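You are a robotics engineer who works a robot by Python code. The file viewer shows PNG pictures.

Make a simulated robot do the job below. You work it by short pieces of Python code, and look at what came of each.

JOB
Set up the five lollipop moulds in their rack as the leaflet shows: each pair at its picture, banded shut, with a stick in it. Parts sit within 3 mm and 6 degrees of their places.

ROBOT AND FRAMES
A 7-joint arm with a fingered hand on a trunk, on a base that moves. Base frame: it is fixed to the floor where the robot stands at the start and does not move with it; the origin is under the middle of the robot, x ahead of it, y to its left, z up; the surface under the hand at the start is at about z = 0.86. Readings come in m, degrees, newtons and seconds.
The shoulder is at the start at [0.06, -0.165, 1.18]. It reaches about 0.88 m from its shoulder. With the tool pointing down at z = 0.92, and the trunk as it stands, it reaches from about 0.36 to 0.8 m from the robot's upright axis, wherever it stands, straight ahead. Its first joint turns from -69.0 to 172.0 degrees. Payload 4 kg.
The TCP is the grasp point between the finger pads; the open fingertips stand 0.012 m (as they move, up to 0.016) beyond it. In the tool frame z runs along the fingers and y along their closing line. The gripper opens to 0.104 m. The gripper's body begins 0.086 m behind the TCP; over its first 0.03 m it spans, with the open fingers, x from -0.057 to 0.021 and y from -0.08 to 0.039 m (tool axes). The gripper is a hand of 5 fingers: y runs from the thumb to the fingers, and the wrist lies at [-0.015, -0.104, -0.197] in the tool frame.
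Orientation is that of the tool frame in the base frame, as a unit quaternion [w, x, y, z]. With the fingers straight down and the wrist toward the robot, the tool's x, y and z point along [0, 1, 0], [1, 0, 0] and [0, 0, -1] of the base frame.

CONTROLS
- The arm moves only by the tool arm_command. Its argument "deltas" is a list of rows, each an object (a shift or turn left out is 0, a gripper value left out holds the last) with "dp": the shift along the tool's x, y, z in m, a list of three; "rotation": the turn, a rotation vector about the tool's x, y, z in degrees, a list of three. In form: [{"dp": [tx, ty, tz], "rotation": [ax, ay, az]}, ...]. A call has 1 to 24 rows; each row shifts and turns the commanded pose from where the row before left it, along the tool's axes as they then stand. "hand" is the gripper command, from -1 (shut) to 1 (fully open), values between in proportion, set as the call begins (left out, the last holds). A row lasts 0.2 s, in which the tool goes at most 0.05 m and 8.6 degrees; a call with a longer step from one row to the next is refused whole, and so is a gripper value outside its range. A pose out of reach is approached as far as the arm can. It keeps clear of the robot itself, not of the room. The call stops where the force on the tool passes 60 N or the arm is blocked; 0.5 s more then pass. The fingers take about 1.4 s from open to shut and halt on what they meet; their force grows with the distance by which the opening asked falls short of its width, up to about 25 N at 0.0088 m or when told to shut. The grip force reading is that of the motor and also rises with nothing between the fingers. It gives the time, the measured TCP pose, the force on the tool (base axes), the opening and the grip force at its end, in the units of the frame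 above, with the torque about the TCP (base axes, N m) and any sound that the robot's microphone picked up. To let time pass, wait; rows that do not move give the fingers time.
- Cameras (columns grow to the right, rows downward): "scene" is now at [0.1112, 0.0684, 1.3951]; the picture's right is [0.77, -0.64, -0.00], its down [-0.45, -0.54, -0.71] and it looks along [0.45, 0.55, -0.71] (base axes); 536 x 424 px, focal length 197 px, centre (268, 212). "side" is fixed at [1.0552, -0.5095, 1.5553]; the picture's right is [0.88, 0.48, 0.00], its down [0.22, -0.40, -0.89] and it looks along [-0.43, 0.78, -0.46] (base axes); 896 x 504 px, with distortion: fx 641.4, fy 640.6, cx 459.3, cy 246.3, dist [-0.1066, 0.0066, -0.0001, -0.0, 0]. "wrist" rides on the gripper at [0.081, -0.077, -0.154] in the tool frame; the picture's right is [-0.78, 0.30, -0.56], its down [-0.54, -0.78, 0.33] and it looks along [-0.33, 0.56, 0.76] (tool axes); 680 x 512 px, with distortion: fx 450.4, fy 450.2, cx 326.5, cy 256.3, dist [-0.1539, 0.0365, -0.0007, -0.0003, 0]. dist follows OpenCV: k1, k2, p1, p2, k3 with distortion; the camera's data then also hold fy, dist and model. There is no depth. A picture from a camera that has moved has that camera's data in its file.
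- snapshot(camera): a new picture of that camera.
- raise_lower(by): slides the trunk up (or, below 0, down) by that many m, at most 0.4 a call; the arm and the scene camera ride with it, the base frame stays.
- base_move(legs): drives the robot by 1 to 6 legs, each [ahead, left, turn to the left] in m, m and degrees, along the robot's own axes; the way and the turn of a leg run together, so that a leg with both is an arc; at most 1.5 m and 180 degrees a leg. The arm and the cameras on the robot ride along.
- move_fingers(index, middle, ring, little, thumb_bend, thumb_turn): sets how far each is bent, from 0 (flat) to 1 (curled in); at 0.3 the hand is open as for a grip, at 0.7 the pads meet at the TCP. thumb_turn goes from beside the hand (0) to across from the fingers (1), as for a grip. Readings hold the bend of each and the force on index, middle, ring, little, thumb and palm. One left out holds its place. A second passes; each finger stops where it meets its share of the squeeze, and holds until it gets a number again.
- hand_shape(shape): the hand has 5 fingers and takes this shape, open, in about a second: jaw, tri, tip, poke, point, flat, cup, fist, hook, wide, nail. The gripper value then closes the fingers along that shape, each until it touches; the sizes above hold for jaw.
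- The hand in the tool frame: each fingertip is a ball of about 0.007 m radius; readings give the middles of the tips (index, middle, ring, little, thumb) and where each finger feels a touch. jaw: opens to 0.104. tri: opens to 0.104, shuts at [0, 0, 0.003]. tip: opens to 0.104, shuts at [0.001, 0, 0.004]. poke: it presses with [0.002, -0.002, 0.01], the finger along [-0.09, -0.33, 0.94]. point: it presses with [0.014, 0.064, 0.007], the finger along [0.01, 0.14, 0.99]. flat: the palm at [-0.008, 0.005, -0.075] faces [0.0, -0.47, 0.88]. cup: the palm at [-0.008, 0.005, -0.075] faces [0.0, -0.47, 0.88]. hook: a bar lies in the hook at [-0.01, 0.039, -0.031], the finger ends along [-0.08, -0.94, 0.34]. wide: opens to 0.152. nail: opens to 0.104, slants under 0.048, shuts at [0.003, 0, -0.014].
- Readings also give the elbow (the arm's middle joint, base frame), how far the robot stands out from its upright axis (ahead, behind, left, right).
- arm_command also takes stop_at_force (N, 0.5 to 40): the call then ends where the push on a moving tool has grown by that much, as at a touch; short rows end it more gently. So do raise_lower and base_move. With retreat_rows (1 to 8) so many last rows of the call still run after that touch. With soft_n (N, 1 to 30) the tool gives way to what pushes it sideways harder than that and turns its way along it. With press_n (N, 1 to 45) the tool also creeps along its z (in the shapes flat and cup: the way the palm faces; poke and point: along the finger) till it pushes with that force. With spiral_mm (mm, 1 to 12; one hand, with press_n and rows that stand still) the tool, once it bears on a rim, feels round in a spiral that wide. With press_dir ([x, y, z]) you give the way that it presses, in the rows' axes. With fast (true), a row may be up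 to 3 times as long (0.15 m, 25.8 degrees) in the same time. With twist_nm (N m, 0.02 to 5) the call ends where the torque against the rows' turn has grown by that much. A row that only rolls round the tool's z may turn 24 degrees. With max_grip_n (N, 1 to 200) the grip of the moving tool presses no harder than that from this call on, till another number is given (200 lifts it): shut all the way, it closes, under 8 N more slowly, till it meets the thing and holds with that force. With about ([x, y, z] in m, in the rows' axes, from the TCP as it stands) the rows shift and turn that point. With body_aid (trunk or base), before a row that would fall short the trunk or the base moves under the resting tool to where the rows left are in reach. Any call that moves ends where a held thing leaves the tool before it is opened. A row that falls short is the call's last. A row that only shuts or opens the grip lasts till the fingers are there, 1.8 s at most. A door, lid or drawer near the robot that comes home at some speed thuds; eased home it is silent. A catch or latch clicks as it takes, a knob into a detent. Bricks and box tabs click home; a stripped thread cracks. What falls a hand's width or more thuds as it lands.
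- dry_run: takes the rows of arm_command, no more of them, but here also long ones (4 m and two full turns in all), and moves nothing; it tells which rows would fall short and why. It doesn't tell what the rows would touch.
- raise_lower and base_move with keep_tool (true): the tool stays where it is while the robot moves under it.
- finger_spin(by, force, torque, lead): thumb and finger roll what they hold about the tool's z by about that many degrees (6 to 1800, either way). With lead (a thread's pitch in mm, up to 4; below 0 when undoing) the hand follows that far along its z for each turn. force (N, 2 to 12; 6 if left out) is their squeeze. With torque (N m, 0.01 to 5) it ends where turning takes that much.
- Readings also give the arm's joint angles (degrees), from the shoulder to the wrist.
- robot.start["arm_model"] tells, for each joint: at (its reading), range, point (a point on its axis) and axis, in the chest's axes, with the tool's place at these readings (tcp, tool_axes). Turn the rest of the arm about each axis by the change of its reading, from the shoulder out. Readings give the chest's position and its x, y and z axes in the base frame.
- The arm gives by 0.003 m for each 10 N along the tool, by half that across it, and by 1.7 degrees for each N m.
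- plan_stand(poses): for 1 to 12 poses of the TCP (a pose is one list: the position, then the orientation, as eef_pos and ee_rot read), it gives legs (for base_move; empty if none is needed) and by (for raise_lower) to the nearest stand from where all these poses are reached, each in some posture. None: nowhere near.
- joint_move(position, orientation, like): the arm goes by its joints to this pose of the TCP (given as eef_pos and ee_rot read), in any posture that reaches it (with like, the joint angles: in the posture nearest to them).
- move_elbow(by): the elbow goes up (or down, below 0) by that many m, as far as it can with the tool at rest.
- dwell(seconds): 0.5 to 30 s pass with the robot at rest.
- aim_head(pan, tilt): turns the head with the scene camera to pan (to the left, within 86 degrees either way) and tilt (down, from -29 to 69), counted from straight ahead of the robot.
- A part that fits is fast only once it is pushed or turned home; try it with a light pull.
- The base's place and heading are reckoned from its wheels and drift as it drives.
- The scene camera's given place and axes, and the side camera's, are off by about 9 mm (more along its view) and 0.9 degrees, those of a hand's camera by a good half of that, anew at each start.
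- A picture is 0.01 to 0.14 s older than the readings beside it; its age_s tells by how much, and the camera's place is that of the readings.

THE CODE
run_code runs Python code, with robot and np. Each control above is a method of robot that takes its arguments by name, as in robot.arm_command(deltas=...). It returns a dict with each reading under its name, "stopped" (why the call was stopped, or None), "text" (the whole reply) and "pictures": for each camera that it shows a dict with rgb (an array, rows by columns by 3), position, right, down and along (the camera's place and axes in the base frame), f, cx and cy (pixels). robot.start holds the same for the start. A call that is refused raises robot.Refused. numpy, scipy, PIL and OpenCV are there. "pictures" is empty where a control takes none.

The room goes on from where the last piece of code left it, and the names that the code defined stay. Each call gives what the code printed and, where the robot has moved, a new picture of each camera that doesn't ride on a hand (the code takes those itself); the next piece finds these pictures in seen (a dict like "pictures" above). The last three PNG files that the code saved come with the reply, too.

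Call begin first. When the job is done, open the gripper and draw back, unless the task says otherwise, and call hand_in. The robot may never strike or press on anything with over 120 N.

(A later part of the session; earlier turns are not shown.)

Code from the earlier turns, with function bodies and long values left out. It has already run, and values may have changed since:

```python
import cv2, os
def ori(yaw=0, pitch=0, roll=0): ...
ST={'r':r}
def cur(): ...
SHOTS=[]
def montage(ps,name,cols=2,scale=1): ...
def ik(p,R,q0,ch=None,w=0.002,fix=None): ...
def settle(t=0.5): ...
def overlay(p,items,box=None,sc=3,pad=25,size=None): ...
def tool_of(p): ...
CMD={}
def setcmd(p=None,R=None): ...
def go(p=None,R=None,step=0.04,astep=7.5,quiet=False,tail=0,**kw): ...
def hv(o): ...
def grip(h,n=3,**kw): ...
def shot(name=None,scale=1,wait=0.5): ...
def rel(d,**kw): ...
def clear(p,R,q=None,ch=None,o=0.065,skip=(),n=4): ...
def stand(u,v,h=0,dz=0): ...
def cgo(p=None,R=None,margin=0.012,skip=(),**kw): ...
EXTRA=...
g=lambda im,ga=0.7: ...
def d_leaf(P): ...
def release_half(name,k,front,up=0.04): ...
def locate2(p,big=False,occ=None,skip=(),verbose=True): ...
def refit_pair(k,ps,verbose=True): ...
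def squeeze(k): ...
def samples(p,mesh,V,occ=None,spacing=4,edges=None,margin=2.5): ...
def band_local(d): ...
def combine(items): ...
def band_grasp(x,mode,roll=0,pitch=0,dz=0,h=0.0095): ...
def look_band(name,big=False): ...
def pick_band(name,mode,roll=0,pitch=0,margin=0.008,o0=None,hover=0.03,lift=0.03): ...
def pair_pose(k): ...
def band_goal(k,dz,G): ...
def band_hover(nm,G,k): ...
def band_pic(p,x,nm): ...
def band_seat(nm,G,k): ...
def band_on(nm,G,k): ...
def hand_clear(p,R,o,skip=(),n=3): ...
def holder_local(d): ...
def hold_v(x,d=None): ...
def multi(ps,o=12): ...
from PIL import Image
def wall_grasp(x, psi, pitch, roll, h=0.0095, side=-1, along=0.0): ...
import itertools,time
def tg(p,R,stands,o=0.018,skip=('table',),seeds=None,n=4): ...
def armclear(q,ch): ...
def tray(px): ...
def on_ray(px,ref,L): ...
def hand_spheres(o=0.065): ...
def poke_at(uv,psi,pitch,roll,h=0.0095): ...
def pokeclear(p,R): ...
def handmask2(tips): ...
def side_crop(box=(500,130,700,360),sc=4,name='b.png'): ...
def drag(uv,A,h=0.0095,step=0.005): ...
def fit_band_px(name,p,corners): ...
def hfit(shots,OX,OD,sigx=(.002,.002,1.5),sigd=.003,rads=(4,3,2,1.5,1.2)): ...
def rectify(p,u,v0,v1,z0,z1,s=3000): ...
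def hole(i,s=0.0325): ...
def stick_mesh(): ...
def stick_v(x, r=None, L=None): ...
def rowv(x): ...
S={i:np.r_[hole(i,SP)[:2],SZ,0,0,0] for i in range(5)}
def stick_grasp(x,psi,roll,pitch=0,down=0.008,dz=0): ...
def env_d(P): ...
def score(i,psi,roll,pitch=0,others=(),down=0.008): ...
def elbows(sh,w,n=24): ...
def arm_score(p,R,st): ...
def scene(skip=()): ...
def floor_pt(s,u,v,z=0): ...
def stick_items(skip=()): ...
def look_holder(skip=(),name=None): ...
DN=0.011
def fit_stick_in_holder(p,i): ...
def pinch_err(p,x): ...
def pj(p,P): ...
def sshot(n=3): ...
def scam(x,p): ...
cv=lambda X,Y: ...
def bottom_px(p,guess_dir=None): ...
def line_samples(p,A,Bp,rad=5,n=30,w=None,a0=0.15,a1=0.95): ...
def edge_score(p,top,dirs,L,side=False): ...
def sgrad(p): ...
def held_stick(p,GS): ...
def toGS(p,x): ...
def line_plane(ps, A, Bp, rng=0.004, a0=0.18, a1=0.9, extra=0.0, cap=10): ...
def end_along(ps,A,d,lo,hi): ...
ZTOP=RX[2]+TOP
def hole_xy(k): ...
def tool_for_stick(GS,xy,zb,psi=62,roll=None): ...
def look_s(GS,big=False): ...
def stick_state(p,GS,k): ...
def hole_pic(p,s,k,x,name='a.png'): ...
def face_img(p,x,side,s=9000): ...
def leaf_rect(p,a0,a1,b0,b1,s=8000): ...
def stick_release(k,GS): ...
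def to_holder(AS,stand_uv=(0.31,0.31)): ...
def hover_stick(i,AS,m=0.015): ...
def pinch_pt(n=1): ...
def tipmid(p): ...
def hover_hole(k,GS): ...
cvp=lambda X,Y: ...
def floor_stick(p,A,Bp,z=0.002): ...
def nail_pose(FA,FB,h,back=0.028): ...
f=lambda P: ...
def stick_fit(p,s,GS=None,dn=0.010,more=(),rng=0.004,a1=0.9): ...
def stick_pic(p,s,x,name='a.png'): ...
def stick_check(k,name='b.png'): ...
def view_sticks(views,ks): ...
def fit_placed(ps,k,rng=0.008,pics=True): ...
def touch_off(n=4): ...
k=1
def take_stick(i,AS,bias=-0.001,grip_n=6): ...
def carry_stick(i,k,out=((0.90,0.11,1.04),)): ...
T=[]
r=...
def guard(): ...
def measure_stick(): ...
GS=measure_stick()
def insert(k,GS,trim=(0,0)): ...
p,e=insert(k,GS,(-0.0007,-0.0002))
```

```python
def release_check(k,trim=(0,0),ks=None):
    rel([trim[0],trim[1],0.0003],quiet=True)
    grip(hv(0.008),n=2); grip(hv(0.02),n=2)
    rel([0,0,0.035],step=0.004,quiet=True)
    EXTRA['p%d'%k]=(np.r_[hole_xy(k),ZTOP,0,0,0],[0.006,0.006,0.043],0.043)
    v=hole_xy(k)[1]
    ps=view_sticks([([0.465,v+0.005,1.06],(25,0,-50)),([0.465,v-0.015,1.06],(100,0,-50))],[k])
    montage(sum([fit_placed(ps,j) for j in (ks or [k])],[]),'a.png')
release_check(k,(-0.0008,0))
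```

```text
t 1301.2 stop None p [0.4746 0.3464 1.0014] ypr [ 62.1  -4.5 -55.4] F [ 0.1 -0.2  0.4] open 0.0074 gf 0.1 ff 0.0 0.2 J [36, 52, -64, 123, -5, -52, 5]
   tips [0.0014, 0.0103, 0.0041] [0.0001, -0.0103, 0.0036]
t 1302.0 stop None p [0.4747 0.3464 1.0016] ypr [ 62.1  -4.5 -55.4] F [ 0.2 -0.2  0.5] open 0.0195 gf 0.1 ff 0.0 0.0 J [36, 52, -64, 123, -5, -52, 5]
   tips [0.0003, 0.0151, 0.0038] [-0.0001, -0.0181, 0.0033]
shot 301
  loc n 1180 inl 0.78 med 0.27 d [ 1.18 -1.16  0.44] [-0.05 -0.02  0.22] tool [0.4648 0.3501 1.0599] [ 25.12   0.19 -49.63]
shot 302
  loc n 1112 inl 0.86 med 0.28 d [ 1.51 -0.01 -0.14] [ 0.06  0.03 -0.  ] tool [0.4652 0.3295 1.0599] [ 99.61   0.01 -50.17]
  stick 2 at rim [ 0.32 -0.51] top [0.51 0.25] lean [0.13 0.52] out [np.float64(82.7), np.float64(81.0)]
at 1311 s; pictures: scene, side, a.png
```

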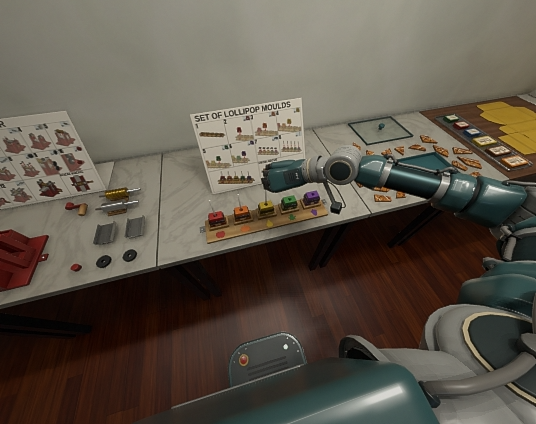

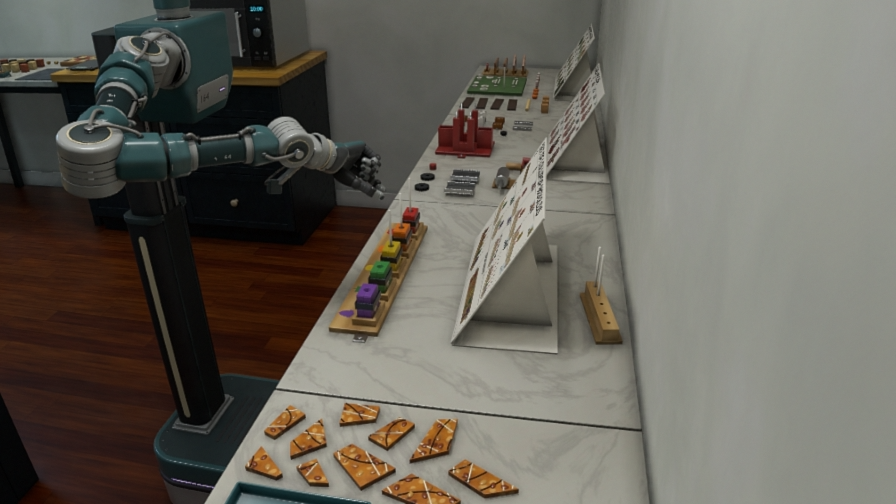

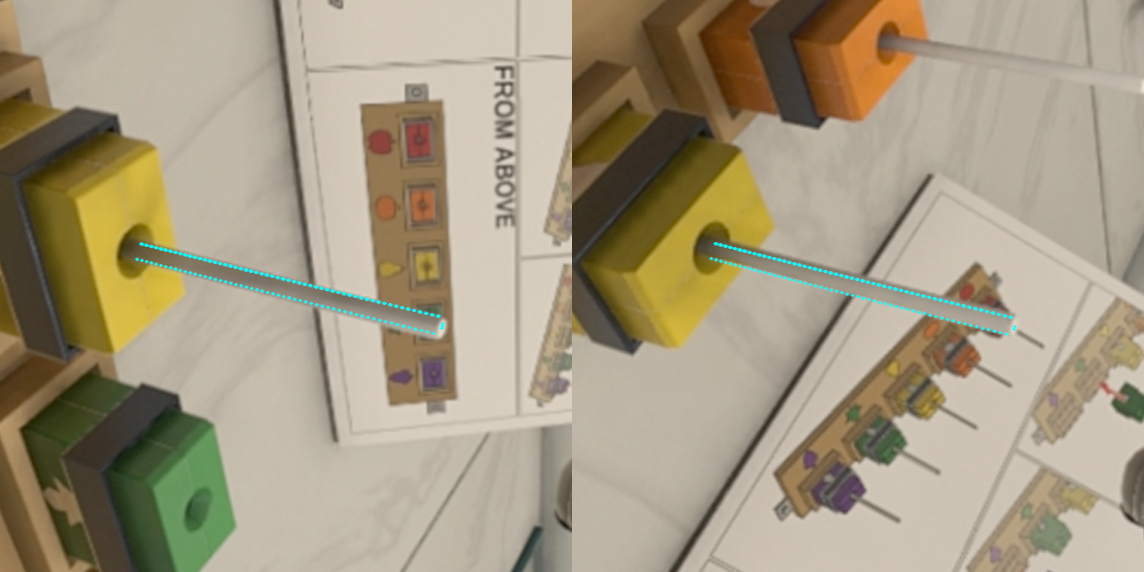

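```python
q0=[53,39,-63,73,124,-60,-149]
for i in (3,4):
    res=[]
    for st in [(0.31,0.305,0,0.123),(0.325,0.285,0,0.123)]:
        ch=stand(*st)
        for psi,ro,pi_ in itertools.product([132,136,140,144,148],[-55,-60,-65,-70,-75],[0,-4]):
            sc=score(i,psi,ro,pi_,down=DN)[0]
            if sc[0]<0.012: continue
            cl=[];ok=True;q=q0
            for dz in (0,0.034):
                pp,RR=stick_grasp(S[i],psi,ro,pi_,DN,dz); q,e=ik(pp,RR,q,ch)
                if e>0.5: ok=False;break
                cl.append(clear(pp,RR,q,ch,0.016,('s3','s4','table'),n=2))
                if dz==0: qa=q
            if ok: res.append((min(c[0][0] for c in cl),st[:2],psi,ro,pi_,cl,qa.round()))
    res.sort(key=lambda t:-t[0]); print('stick',i)
    for r in res[:7]: print('  ',r)
```

```text
stick 3
   (0.03, (0.31, 0.305), 140, -65, -4, [[(0.03, 'leaf', 'imcp'), (0.031, 'wall', 'wrist')], [(0.031, 'wall', 'wrist'), (0.032, 'leaf', 'fore')]], array([  47.,   35.,  -57.,   68.,  132.,  -64., -162.]))
   (0.03, (0.325, 0.285), 140, -65, -4, [[(0.03, 'leaf', 'imcp'), (0.031, 'wall', 'wrist')], [(0.031, 'wall', 'wrist'), (0.037, 'leaf', 'imcp')]], array([  46.,   36.,  -58.,   73.,  131.,  -60., -160.]))
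   (0.029, (0.325, 0.285), 140, -65, 0, [[(0.029, 'leaf', 'imcp'), (0.036, 'wall', 'wrist')], [(0.029, 'leaf', 'wrist'), (0.036, 'wall', 'wrist')]], array([  46.,   37.,  -59.,   76.,  128.,  -58., -160.]))
   (0.027, (0.31, 0.305), 140, -65, 0, [[(0.029, 'leaf', 'imcp'), (0.036, 'wall', 'wrist')], [(0.027, 'leaf', 'fore'), (0.036, 'wall', 'wrist')]], array([  48.,   36.,  -58.,   71.,  129.,  -62., -162.]))
   (0.027, (0.325, 0.285), 140, -60, 0, [[(0.029, 'wall', 'wrist'), (0.031, 'leaf', 'fore')], [(0.027, 'leaf', 'fore'), (0.029, 'wall', 'wrist')]], array([  50.,   37.,  -62.,   76.,  125.,  -58., -153.]))
   (0.026, (0.31, 0.305), 140, -70, -4, [[(0.026, 'leaf', 'imcp'), (0.037, 'wall', 'wrist')], [(0.033, 'leaf', 'imcp'), (0.037, 'wall', 'wrist')]], array([  44.,   35.,  -54.,   67.,  134.,  -65., -168.]))
   (0.026, (0.31, 0.305), 144, -70, 0, [[(0.026, 'leaf', 'imcp'), (0.026, 'wall', 'wrist')], [(0.026, 'wall', 'wrist'), (0.033, 'leaf', 'imcp')]], array([  47.,   34.,  -56.,   65.,  132.,  -68., -171.]))
stick 4
   (0.026, (0.325, 0.285), 144, -75, -4, [[(0.026, 'leaf', 'palm'), (0.032, 'wall', 'wrist')], [(0.026, 'leaf', 'fore'), (0.032, 'wall', 'wrist')]], array([  41.,   30.,  -51.,   69.,  132.,  -64., -171.]))
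   (0.023, (0.325, 0.285), 144, -70, -4, [[(0.027, 'leaf', 'fore'), (0.027, 'wall', 'wrist')], [(0.023, 'leaf', 'fore'), (0.027, 'wall', 'wrist')]], array([  45.,   31.,  -57.,   70.,  132.,  -63., -166.]))
   (0.021, (0.325, 0.285), 144, -75, 0, [[(0.025, 'leaf', 'palm'), (0.036, 'wall', 'wrist')], [(0.021, 'leaf', 'fore'), (0.036, 'wall', 'wrist')]], array([  40.,   30.,  -50.,   72.,  128.,  -63., -171.]))
   (0.021, (0.325, 0.285), 148, -75, 0, [[(0.021, 'wall', 'wrist'), (0.023, 'leaf', 'fore')], [(0.021, 'wall', 'wrist'), (0.023, 'leaf', 'fore')]], array([  40.,   26.,  -44.,   67.,  123.,  -72., -171.]))
   (0.019, (0.325, 0.285), 140, -75, -4, [[(0.021, 'leaf', 'palm'), (0.042, 'holder', 'cam')], [(0.019, 'leaf', 'fore'), (0.043, 'wall', 'ttip')]], array([  40.,   32.,  -53.,   74.,  133.,  -58., -170.]))
   (0.018, (0.31, 0.305), 144, -70, -4, [[(0.018, 'leaf', 'fore'), (0.027, 'wall', 'wrist')], [(0.018, 'leaf', 'fore'), (0.027, 'wall', 'wrist')]], array([  46.,   31.,  -56.,   66.,  133.,  -66., -168.]))
   (0.018, (0.325, 0.285), 144, -65, -4, [[(0.022, 'wall', 'wrist'), (0.024, 'leaf', 'fore')], [(0.018, 'leaf', 'fore'), (0.022, 'wall', 'wrist')]], array([  48.,   32.,  -59.,   71.,  130.,  -62., -160.]))
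at 1311 s; pictures: none, as the robot has not moved
```

```python
def hover_stick(i,AS,m=0.015):
    R=ori(AS[0],AS[2],AS[1])
    cgo([0.905,0.11,1.02],ori(132,0,-56),step=0.02,astep=3,margin=m,stop_at_force=4)
    r=cgo([0.908,0.21,1.005],R,step=0.008,astep=1.5,margin=m,stop_at_force=3)
    if r['stopped']: raise RuntimeError('touch')
    p=look_holder()
    pp,_=stick_grasp(S[i],*AS,dz=0.024)
    r=cgo(pp,R,step=0.005,margin=0.008,stop_at_force=3,skip=('s%d'%i,))
    if r['stopped']: raise RuntimeError('touch')
    p=look_holder(name='a.png'); print((tipmid(p)-S[i][:3])*1000)
    print(clear(CMD['p'],CMD['R'],np.array(ST['r']['joint angles']),None,0.016,('s%d'%i,)))
    return p
i=3; AS=(139,-63,-4)
to_holder(AS,(0.32,0.295)); p=hover_stick(i,AS); _=side_crop((470,130,700,380),4)
```

```text
clear ((0.043, 'p2', 'itip'), np.float64(0.25))
t 1312.2 stop None p [0.4629 0.3298 1.0988] ypr [ 62.   -0.  -50.2] F [ 0.4 -0.9  0.7] open 0.0196 gf 0.0 ff 0.0 0.0 J [52, 57, -61, 132, 24, -64, -4]
t 1313.1 stop None p [0.4631 0.3296 1.0985] ypr [ 62.1   0.2 -50.2] F [-0.1 -0.2  0. ] open 0.0125 gf 0.0 ff 0.0 0.0 J [52, 57, -61, 132, 24, -64, -5]
   tips [0.0013, 0.0135, 0.0042] [0.0003, -0.0147, 0.0034]
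  base clear (0.073, 'p2', 'itip')
t 1316.3 stop None p [0.4723 0.1527 1.099 ] ypr [ 62.1   0.2 -50.2] F [-0.1  0.1 -0.2] open 0.0124 gf 0.0 ff 0.1 0.0 J [52, 57, -61, 132, 24, -64, -5]
  robot [-0.0619  0.2912 -0.3983]
  clear ((0.159, 'pur1', 'itip'), np.float64(0.5))
t 1317.9 stop None p [0.4493 0.1108 1.0999] ypr [ 85.3  -0.  -50.1] F [0.4 0.4 0.3] open 0.0124 gf 0.1 ff 0.0 0.0 J [56, 78, -66, 128, 62, -29, -44]
  clear ((0.14, 'pur1', 'itip'), np.float64(0.75))
t 1319.9 stop None p [0.4899 0.0301 1.0496] ypr [124.8  -0.4 -50.3] F [-0.7  0.5  0.6] open 0.0124 gf 0.0 ff 0.0 0.0 J [55, 68, -62, 84, 137, -66, -146]
shot 303
  loc n 633 inl 0.84 med 0.30 d [1.91 3.05 0.06] [ 0.03  0.09 -0.02] tool [0.4915 0.0331 1.0499] [124.67  -0.36 -50.11]
(np.float64(-0.05986090140149283), np.float64(0.29451902648888934), np.float64(-0.42322649348778185))
  base clear (0.051, 'leaf', 'cpip')
t 1324.7 stop None p [0.8734 0.0342 1.0513] ypr [124.8  -0.3 -50.1] F [0.  0.  0.1] open 0.0124 gf 0.1 ff 0.0 0.0 J [55, 68, -62, 84, 137, -66, -146]
  robot [ 0.3206  0.2935 -0.7232]
shot 304
  loc n 272 inl 0.97 med 0.13 d [-1.28  0.09 -0.08] [-0.01  0.02  0.24] tool [0.8726 0.0347 1.0508] [125.02  -0.33 -50.14]
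(np.float64(0.3182706433284397), np.float64(0.29125966459202224), np.float64(-0.485876797241211))
  clear ((0.045, 'wall', 'ttip'), np.float64(1.0))
t 1329.1 stop None p [0.905  0.1102 1.0184] ypr [132.1   0.  -55.8] F [0.4 0.2 0.1] open 0.0124 gf 0.1 ff 0.0 0.0 J [53, 56, -60, 78, 134, -66, -153]
  clear ((0.031, 'leaf', 'iprox'), np.float64(1.0))
t 1333.7 stop None p [0.9066 0.21   1.0046] ypr [139.1  -4.1 -63.1] F [-0.1 -0.1  0.2] open 0.0124 gf 0.1 ff 0.0 0.0 J [49, 44, -57, 74, 134, -66, -158]
shot 305
  holder n 421 inl 0.70 med 0.22 d [-0.83 -1.76  0.27] [ 0.19 -0.25  0.14] sd [0.1  0.25 0.17] tool [0.9067 0.2092 1.0048]
  clear ((0.017, 's4', 'itip'), np.float64(1.0))
t 1337.7 stop None p [0.9108 0.2838 1.0015] ypr [138.7  -3.9 -62.6] F [ 0.8 -0.9 -0.2] open 0.0124 gf 0.1 ff 0.0 0.0 J [50, 37, -59, 77, 129, -59, -152]
shot 306
  holder n 475 inl 0.69 med 0.16 d [-0.38 -0.18 -0.81] [ 0.13 -0.11  0.1 ] sd [0.11 0.26 0.14] tool [0.9105 0.2835 1.0004]
[ 0.2558  2.4339 15.7228]
[(0.016, 's4', 'itip'), (0.031, 'wall', 'wrist'), (0.032, 'leaf', 'fore'), (0.095, 'holder', 'ttip')]
at 1338 s; pictures: scene, side, a.png, b.png
```

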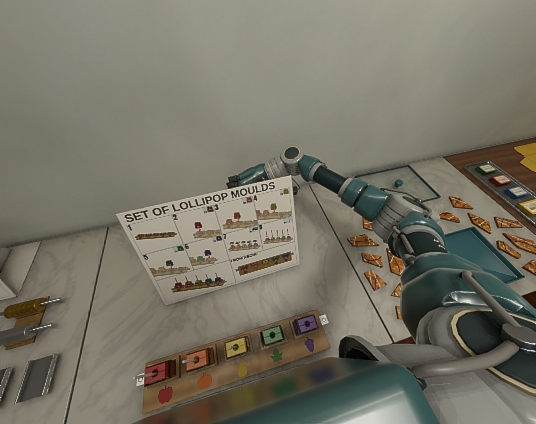

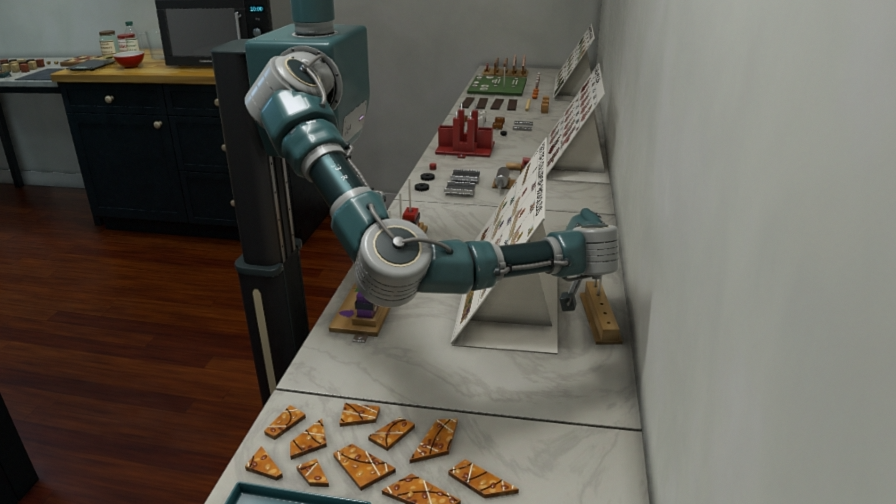

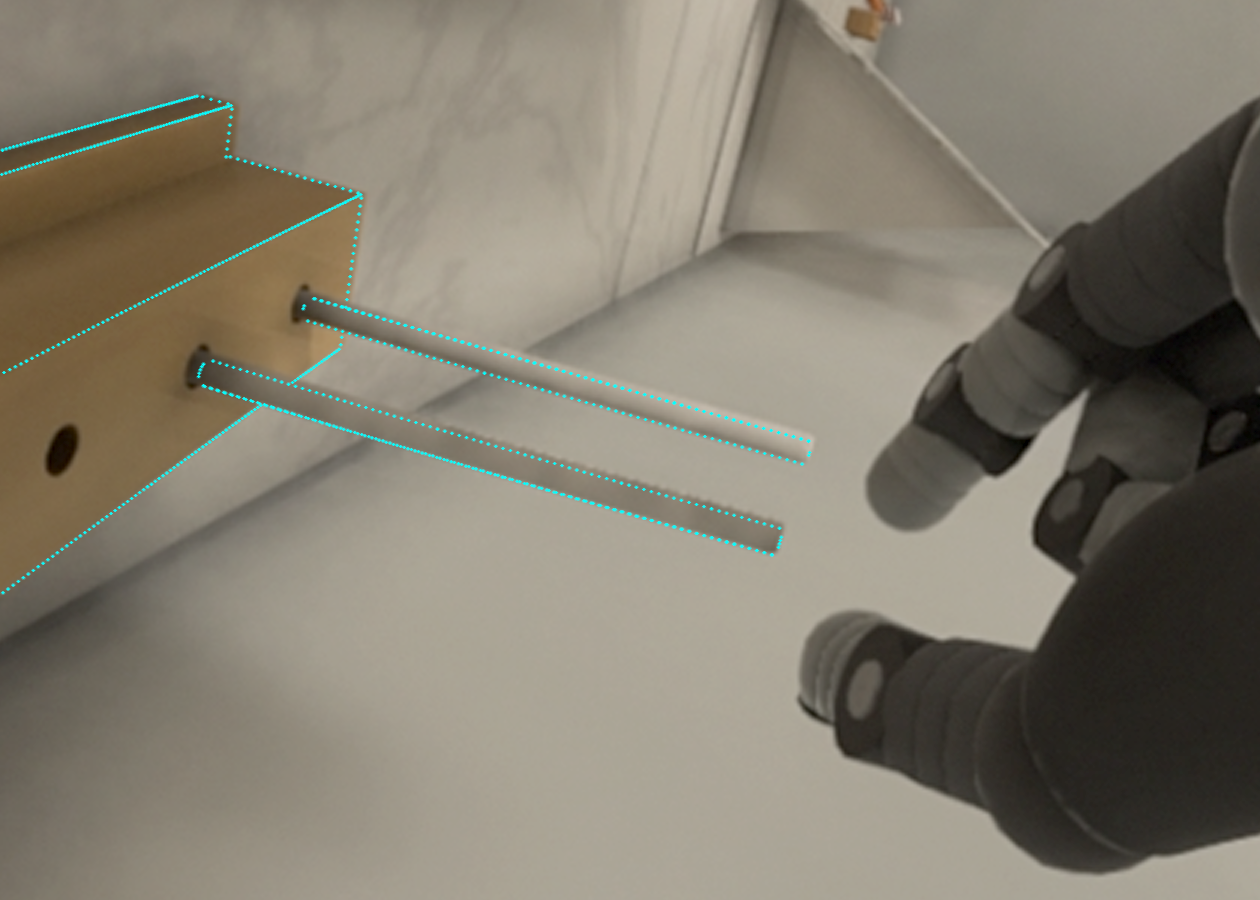

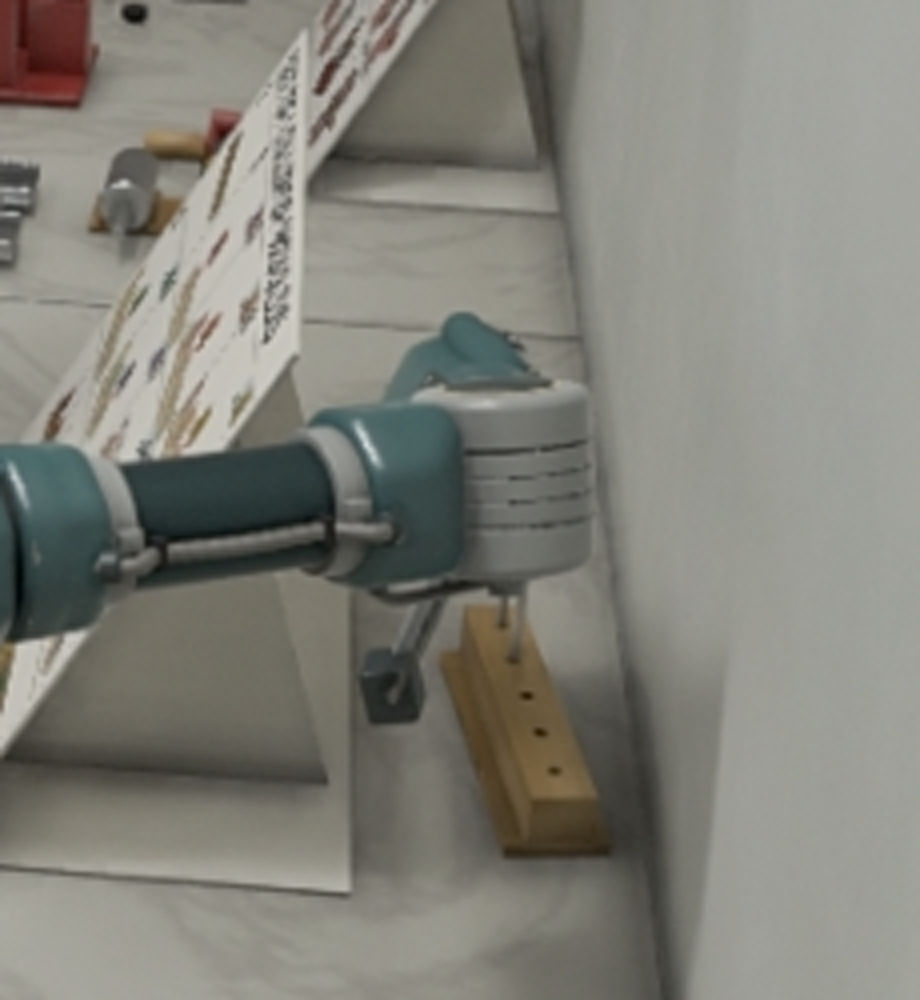

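```python
take_stick(i,AS,bias=-0.0005,grip_n=6)
```

```text
t 1339.9 stop None p [0.9096 0.2799 0.9743] ypr [138.6  -3.9 -62.7] F [0.6 0.5 0.1] open 0.0124 gf 0.1 ff 0.0 0.0 J [47, 36, -58, 74, 128, -60, -156]
shot 307
  holder n 467 inl 0.77 med 0.14 d [-0.65 -0.35 -0.19] [ 0.05 -0.05  0.11] sd [0.09 0.23 0.09] tool [0.9085 0.2807 0.9738]
  stick n 124 inl 0.68 d [-0.08 -0.   -0.  ] [-0.06 -0.02]
  pinch: along closing 0.27  along finger -1.37  z -10.82
t 1342.5 stop None p [0.9095 0.2809 0.9745] ypr [138.6  -3.9 -62.6] F [ 0.2  0.  -0.1] open 0.0 gf 5.8 ff 0.0 0.0 J [47, 36, -58, 74, 128, -60, -156]
   tips [0.0023, 0.0046, 0.0051] [0.0, -0.007, 0.0037]
  no touch None
  no touch None
  no touch None
  no touch None
  no touch None
Traceback (most recent call last):
  File "code171", line 1, in <module>
    take_stick(i,AS,bias=-0.0005,grip_n=6)
    ~~~~~~~~~~^^^^^^^^^^^^^^^^^^^^^^^^^^^^
  File "code162", line 11, in take_stick
    if off is None: raise RuntimeError('no touch')
                    ^^^^^^^^^^^^^^^^^^^^^^^^^^^^^^
RuntimeError: no touch
at 1345 s; pictures: scene, side
```

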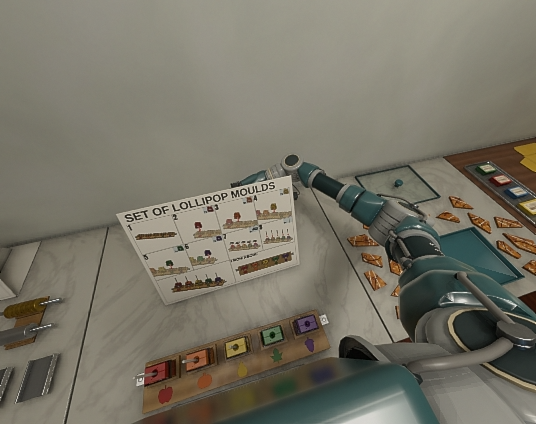

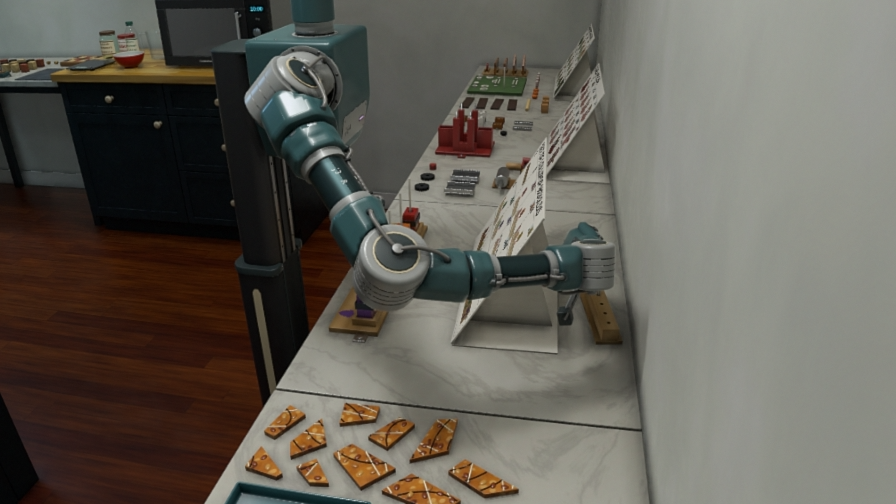

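```python
p=look_holder(skip=(3,))
montage([g(overlay(q,stick_items() if j%2 else [],box=(60,180,420,420),sc=2.5)) for j,q in enumerate((SHOTS[307],SHOTS[307],p,p))],'a.png')
```

```text
shot 308
  holder n 414 inl 0.81 med 0.20 d [-0.14 -3.19 -0.1 ] [ 0.17 -0.02  0.15] sd [0.09 0.29 0.09] tool [0.909  0.2778 0.9739]
at 1348 s; pictures: scene, side, a.png
```

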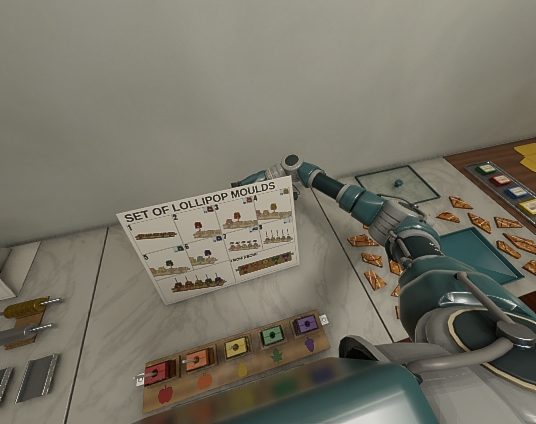

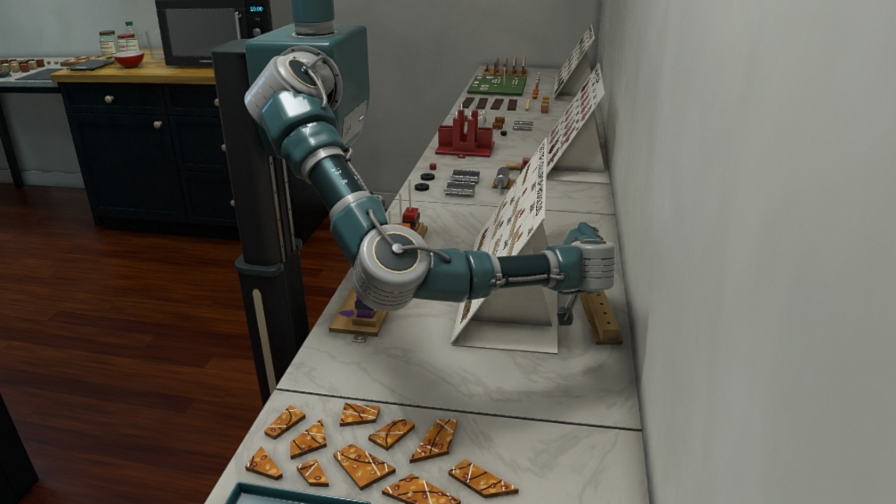

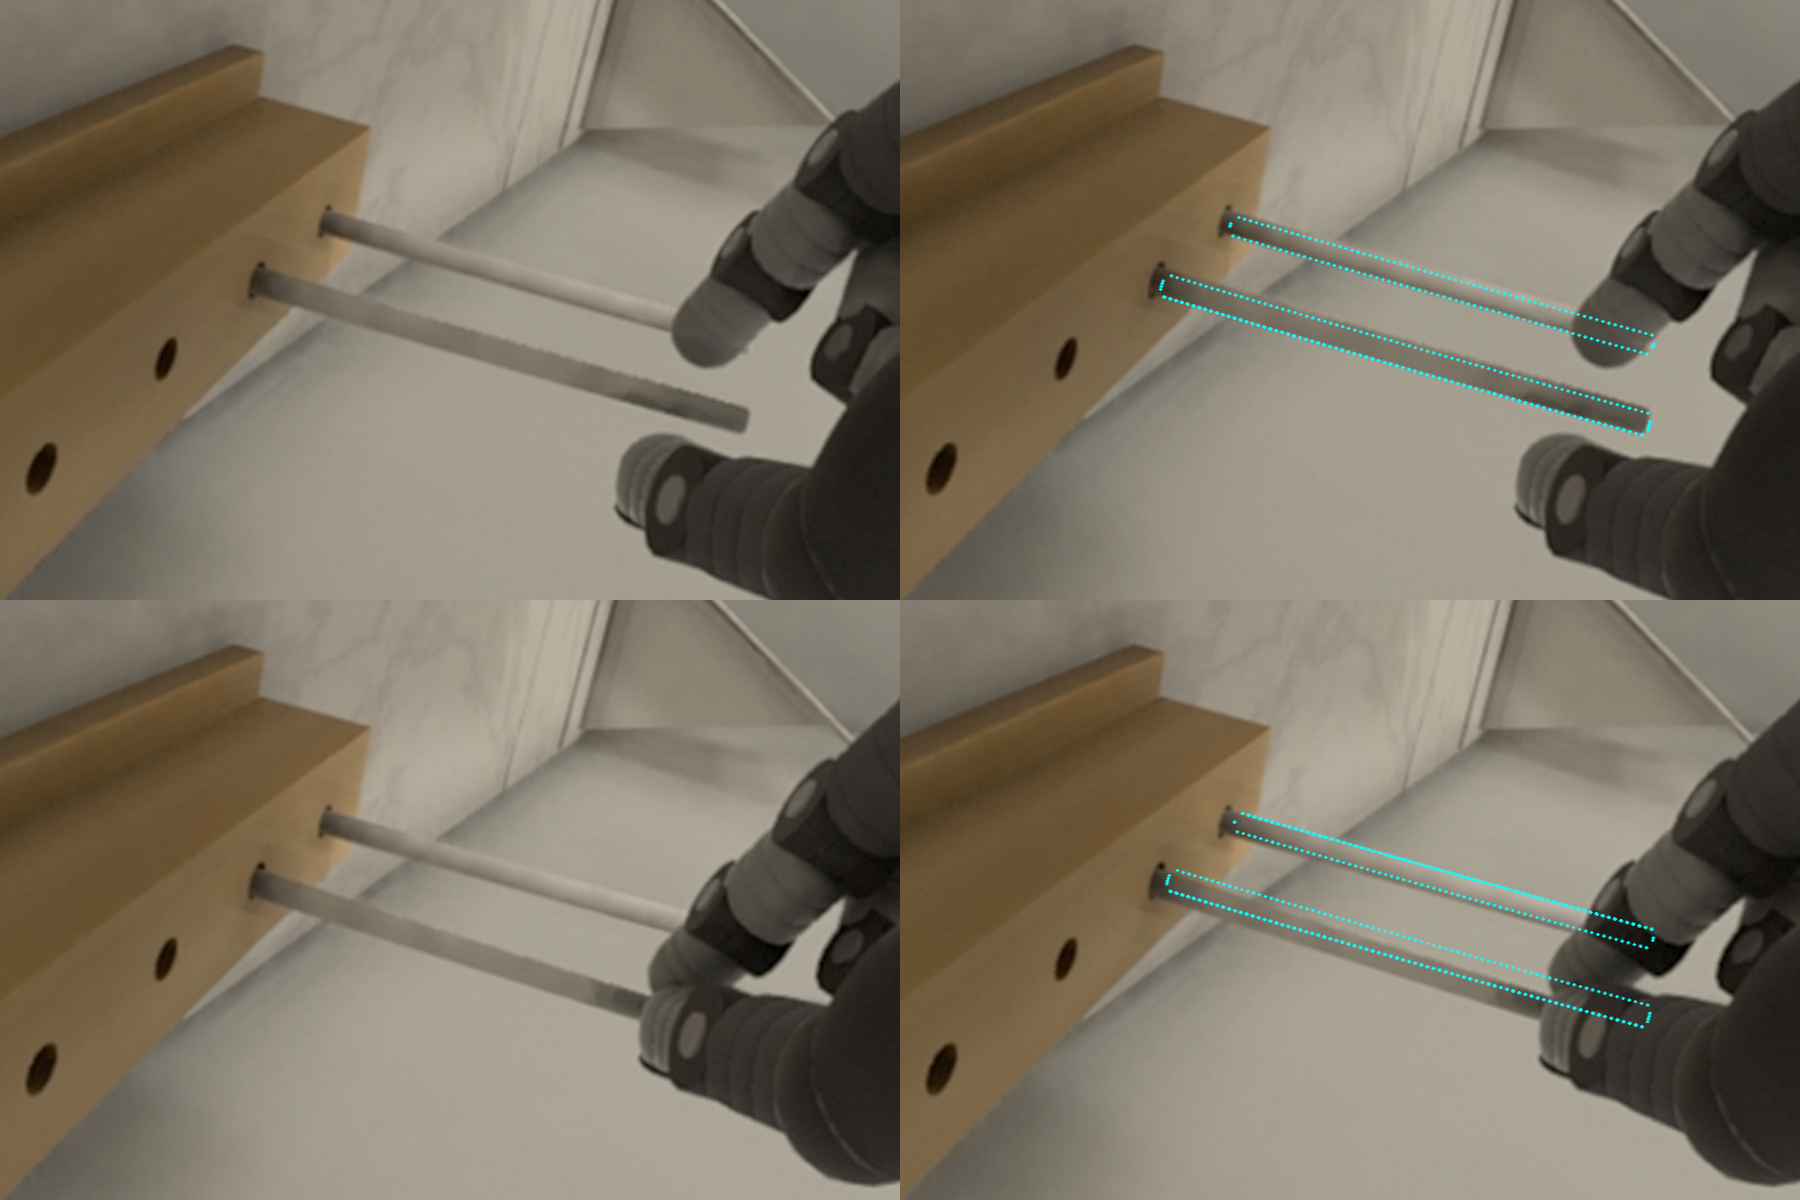

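```python
def fvec():
    R=CMD['R']; f=np.cross([0,0,1.],R[:,1]); f/=np.linalg.norm(f); return f*np.sign(f@R[:,2])
grip(hv(0.018),n=2)
pa=shot()
r=rel(fvec()*0.008,step=0.001,stop_at_force=3,tail=1)
pb=shot()
t,R=tool_of(pb); m=tipmid(pb)
im=[g(overlay(q,[],box=(60,220,420,420),sc=2.5)) for q in (pa,pb)]
c=(pj(pb,m)[0]-[60,220]+0.5)*2.5; cv2.circle(im[1],(int(c[0]),int(c[1])),3,(255,0,0),-1)
montage(im,'a.png')
```

```text
t 1349.0 stop None p [0.9095 0.2809 0.9745] ypr [138.6  -3.9 -62.6] F [ 0.  -0.1  0.1] open 0.0164 gf 0.1 ff 0.0 0.1 J [47, 36, -58, 74, 128, -60, -156]
   tips [0.0003, 0.0157, 0.004] [0.0002, -0.0153, 0.0033]
shot 309
t 1351.7 stop None p [0.9144 0.2867 0.9754] ypr [138.6  -3.9 -62.6] F [-1.  -0.3 -0.1] open 0.0164 gf 0.1 ff 0.0 0.0 J [48, 35, -59, 72, 129, -60, -156]
shot 310
at 1352 s; pictures: scene, side, a.png
```

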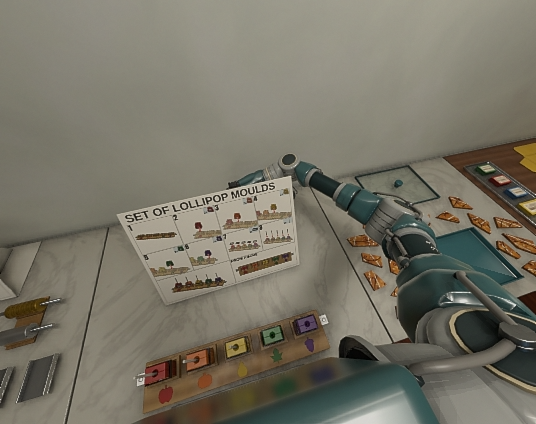

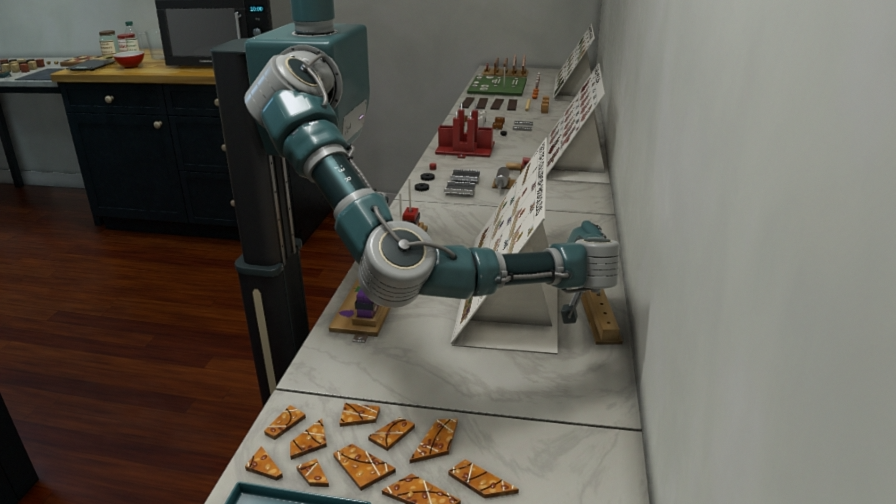

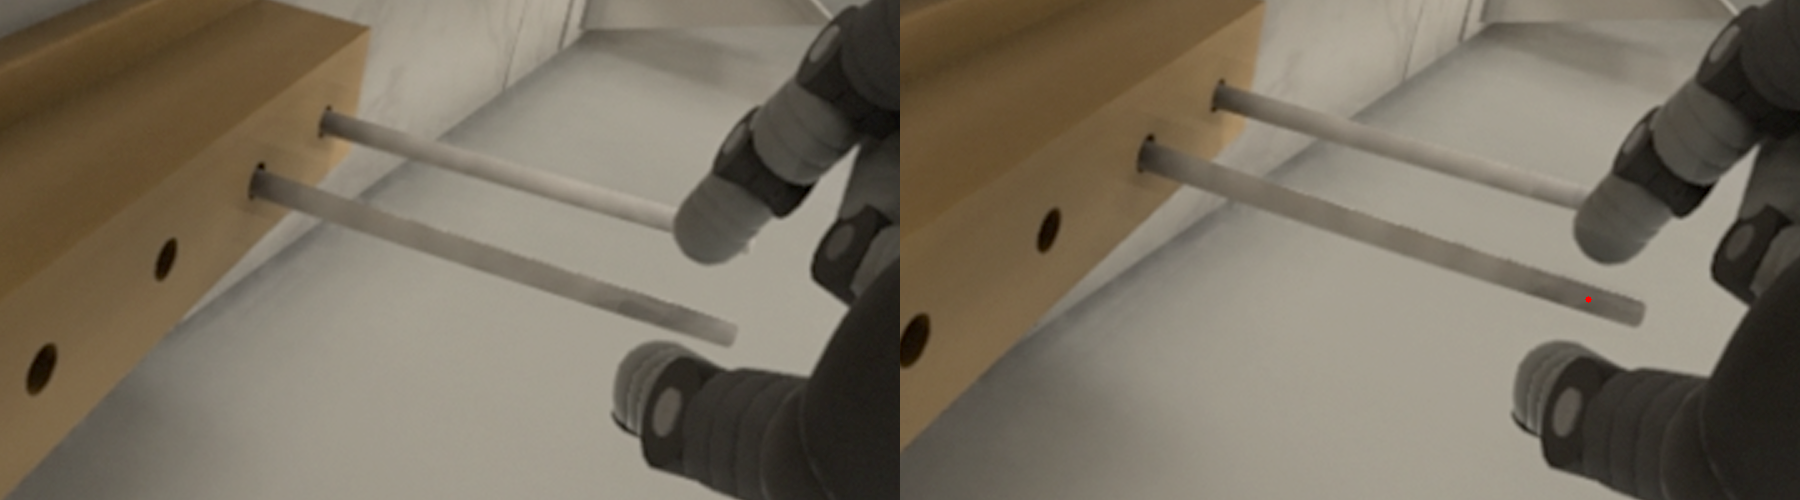

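```python
def centre_loop(grip_n=6,tol=0.0006):
    for it in range(4):
        grip(-1,n=5,max_grip_n=grip_n); off=touch_off(5)
        if off is None: raise RuntimeError('no touch')
        if abs(off)<tol: return off
        grip(hv(0.014),n=2); rel(fvec()*off*1.15,step=0.001,quiet=True,stop_at_force=3)
    raise RuntimeError('not centred')
try: centre_loop()
finally:
    p=shot(); Image.fromarray(g(overlay(p,[],box=(60,220,420,420),sc=3))).save('a.png')
```

```text
t 1354.3 stop None p [0.9142 0.2866 0.9753] ypr [138.6  -3.9 -62.6] F [-0.1 -0.1  0.2] open 0.0001 gf 6.2 ff 6.3 5.7 J [48, 35, -59, 72, 129, -60, -156]
   tips [0.0007, 0.0068, 0.0045] [-0.0002, -0.0083, 0.0025]
  touch along finger (idx,thumb,abs) [0.47 2.48 1.55] each [1.9 1.  1.6 1.6 1.6] F 6.3
t 1358.5 stop None p [0.9143 0.2867 0.9753] ypr [138.6  -3.9 -62.6] F [-0.1 -0.2  0.2] open 0.0127 gf 0.0 ff 0.0 0.0 J [48, 35, -59, 72, 129, -60, -156]
   tips [0.0008, 0.0142, 0.0037] [0.0, -0.0148, 0.0028]
t 1361.0 stop None p [0.9169 0.289  0.9738] ypr [138.6  -3.9 -62.6] F [-0.1 -0.1  0.1] open 0.0 gf 6.4 ff 5.6 5.3 J [48, 34, -59, 72, 129, -60, -156]
   tips [0.0012, 0.0082, 0.0042] [-0.0002, -0.0065, 0.0038]
  touch along finger (idx,thumb,abs) [0.92 0.73 1.22] each [1.4 0.9 1.2 1.1 1.5] F 5.6
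t 1365.3 stop None p [0.917  0.2889 0.9739] ypr [138.6  -3.9 -62.6] F [-0.1 -0.1  0. ] open 0.0109 gf 0.1 ff 0.0 0.0 J [48, 34, -59, 72, 129, -60, -156]
   tips [0.0, 0.0142, 0.0037] [-0.0007, -0.0143, 0.0024]
t 1367.6 stop None p [0.9177 0.2882 0.9747] ypr [138.6  -3.9 -62.6] F [-0.2 -0.   0. ] open 0.0 gf 3.0 ff 3.1 3.1 J [49, 34, -59, 72, 129, -60, -156]
   tips [0.0008, 0.0064, 0.0045] [-0.0007, -0.009, 0.0032]
  touch along finger (idx,thumb,abs) [-1.93 -1.41 -1.55] each [-1.5 -1.6 -1.5 -1.6 -1.5] F 3.1
t 1371.9 stop None p [0.9178 0.2881 0.9746] ypr [138.6  -3.9 -62.6] F [-0.1  0.1 -0.2] open 0.0124 gf 0.1 ff 0.0 0.0 J [49, 34, -59, 72, 129, -60, -156]
   tips [0.0009, 0.0134, 0.004] [-0.0009, -0.0139, 0.003]
t 1374.5 stop None p [0.9156 0.289  0.9743] ypr [138.6  -3.9 -62.6] F [ 0.1 -0.1  0.1] open 0.0031 gf 5.7 ff 5.4 4.8 J [48, 34, -59, 72, 129, -60, -156]
   tips [0.0023, 0.0067, 0.004] [-0.0001, -0.0079, 0.0028]
  touch along finger (idx,thumb,abs) [-1.86 -1.41 -2.12] each [-1.6 -1.9 -2.  -2.3 -2.8] F 5.1
t 1378.9 stop None p [0.9156 0.289  0.9743] ypr [138.6  -3.9 -62.6] F [-0.1  0.1  0. ] open 0.0143 gf 0.1 ff 0.0 0.0 J [48, 34, -59, 72, 129, -60, -156]
   tips [0.0013, 0.014, 0.0039] [0.0001, -0.0139, 0.0024]
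shot 311
Traceback (most recent call last):
  File "code174", line 8, in <module>
    try: centre_loop()
         ~~~~~~~~~~~^^
  File "code174", line 7, in centre_loop
    raise RuntimeError('not centred')
RuntimeError: not centred
at 1380 s; pictures: scene, side, a.png
```

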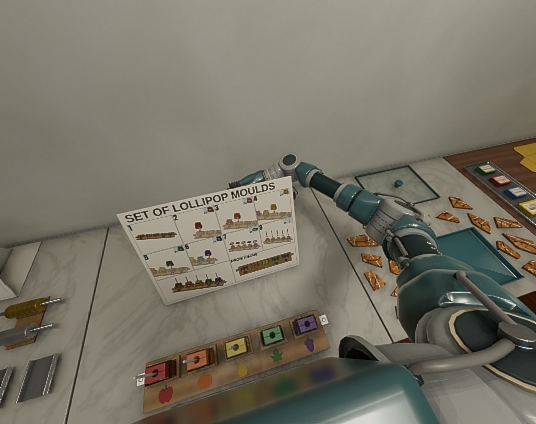

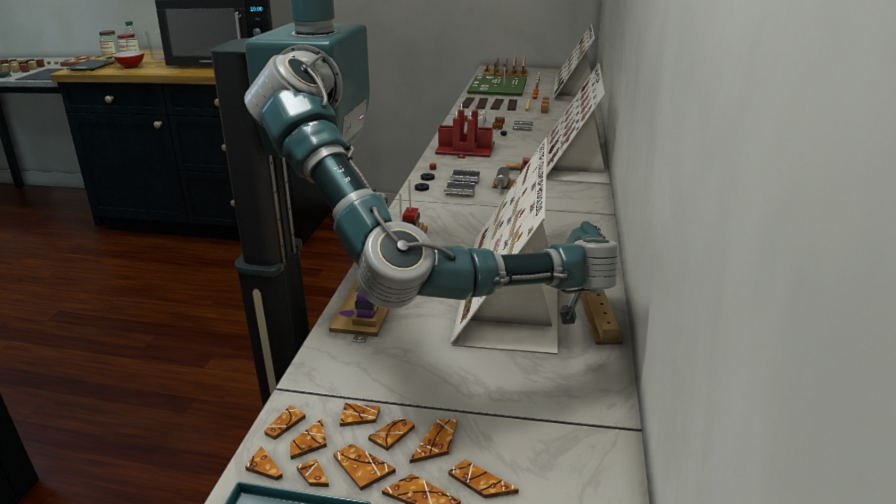

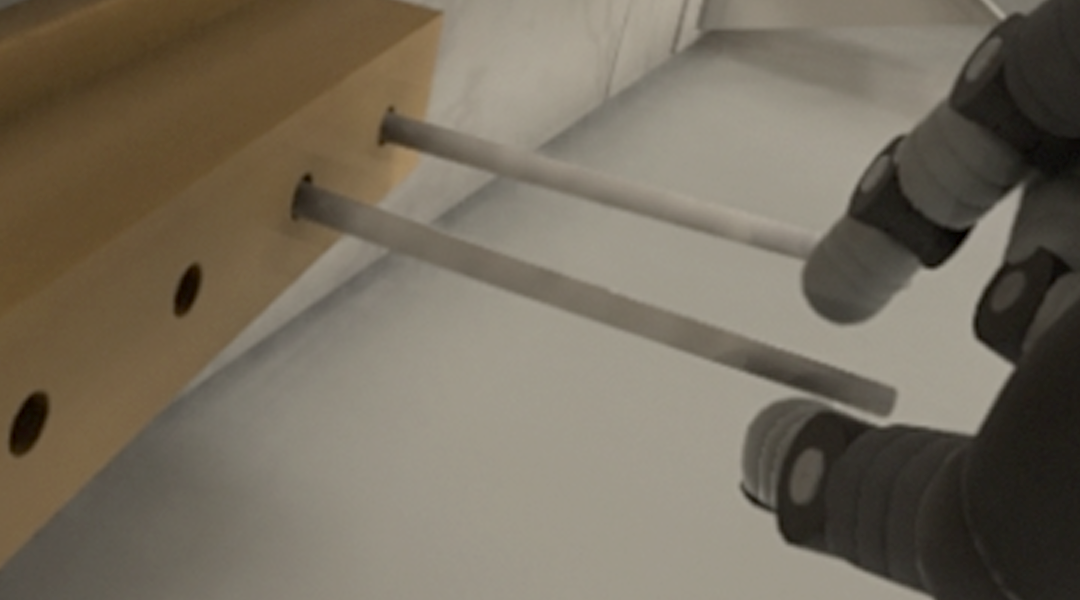

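```python
print(cur()[0],CMD['p'])
y=CMD['R'][:,1]*[1,1,0]
rel(-y*0.0015,quiet=True,stop_at_force=3)
grip(-1,n=5,max_grip_n=5); off=touch_off(2)
if off is None: raise RuntimeError
tgt=np.array([0.9113,0.2840])-fvec()[:2]*off*1.2
c=np.mean([ (settle(0.5),cur()[0])[1] for _ in range(1)],0); print(c,tgt)
rel(np.r_[tgt-c[:2],0],step=0.001,stop_at_force=3,tail=1); off=touch_off(3)
pa=shot()
grip(hv(0.007),n=2); grip(hv(0.014),n=2)
pb=shot(); settle(1.0); pc=shot()
im=[g(overlay(q,[],box=(60,220,420,420),sc=2.5)) for q in (SHOTS[307],pa,pb,pc)]
for I,q in zip(im,(SHOTS[307],pa,pb,pc)):
    c=(pj(q,tipmid(q))[0]-[60,220]+0.5)*2.5; cv2.circle(I,(int(c[0]),int(c[1])),3,(255,0,0),-1)
    h=tipmid(q)+[0,0,-0.07]; c=(pj(q,h)[0]-[60,220]+0.5)*2.5; cv2.circle(I,(int(c[0]),int(c[1])),3,(255,0,0),-1)
montage(im,'a.png')
```

```text
[0.9134 0.2857 0.9744] [0.9136 0.283  0.9739]
t 1382.6 stop None p [0.9158 0.2846 0.9735] ypr [138.6  -3.9 -62.6] F [-0.3 -0.3  0.3] open 0.0 gf 5.4 ff 0.0 0.0 J [48, 35, -59, 72, 129, -60, -156]
   tips [0.0019, 0.004, 0.0043] [-0.0004, -0.0037, 0.003]
  no touch None
  no touch None
Traceback (most recent call last):
  File "code175", line 5, in <module>
    if off is None: raise RuntimeError
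                    ^^^^^^^^^^^^^^^^^^
RuntimeError
at 1384 s; pictures: scene, side
```

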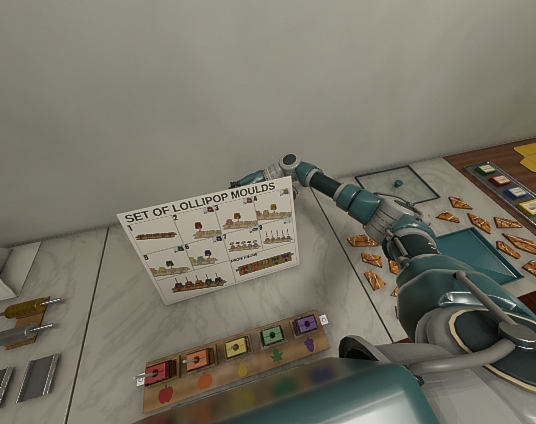

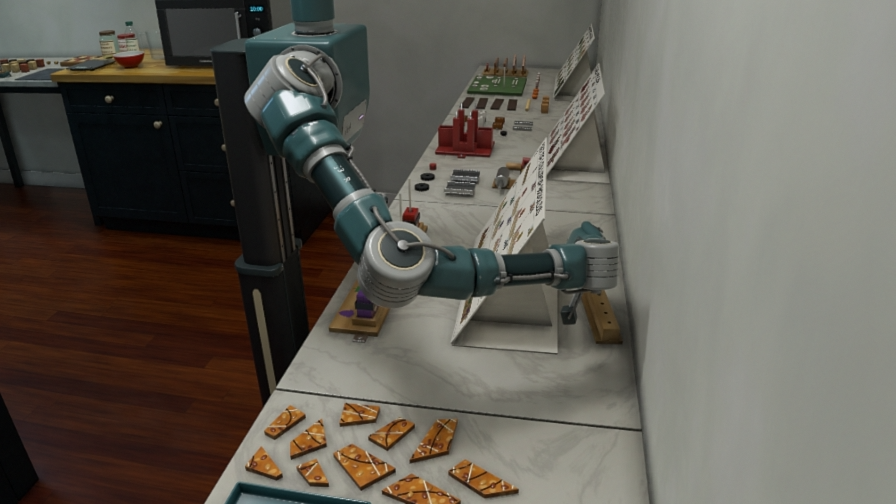

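```python
r=robot.snapshot(camera='wrist')
from PIL import Image
Image.fromarray(r['pictures']['wrist']['rgb']).resize((1360,1024)).save('a.png')
print(r['text'])
```

```text
taken
at 1384 s; pictures: a.png
```

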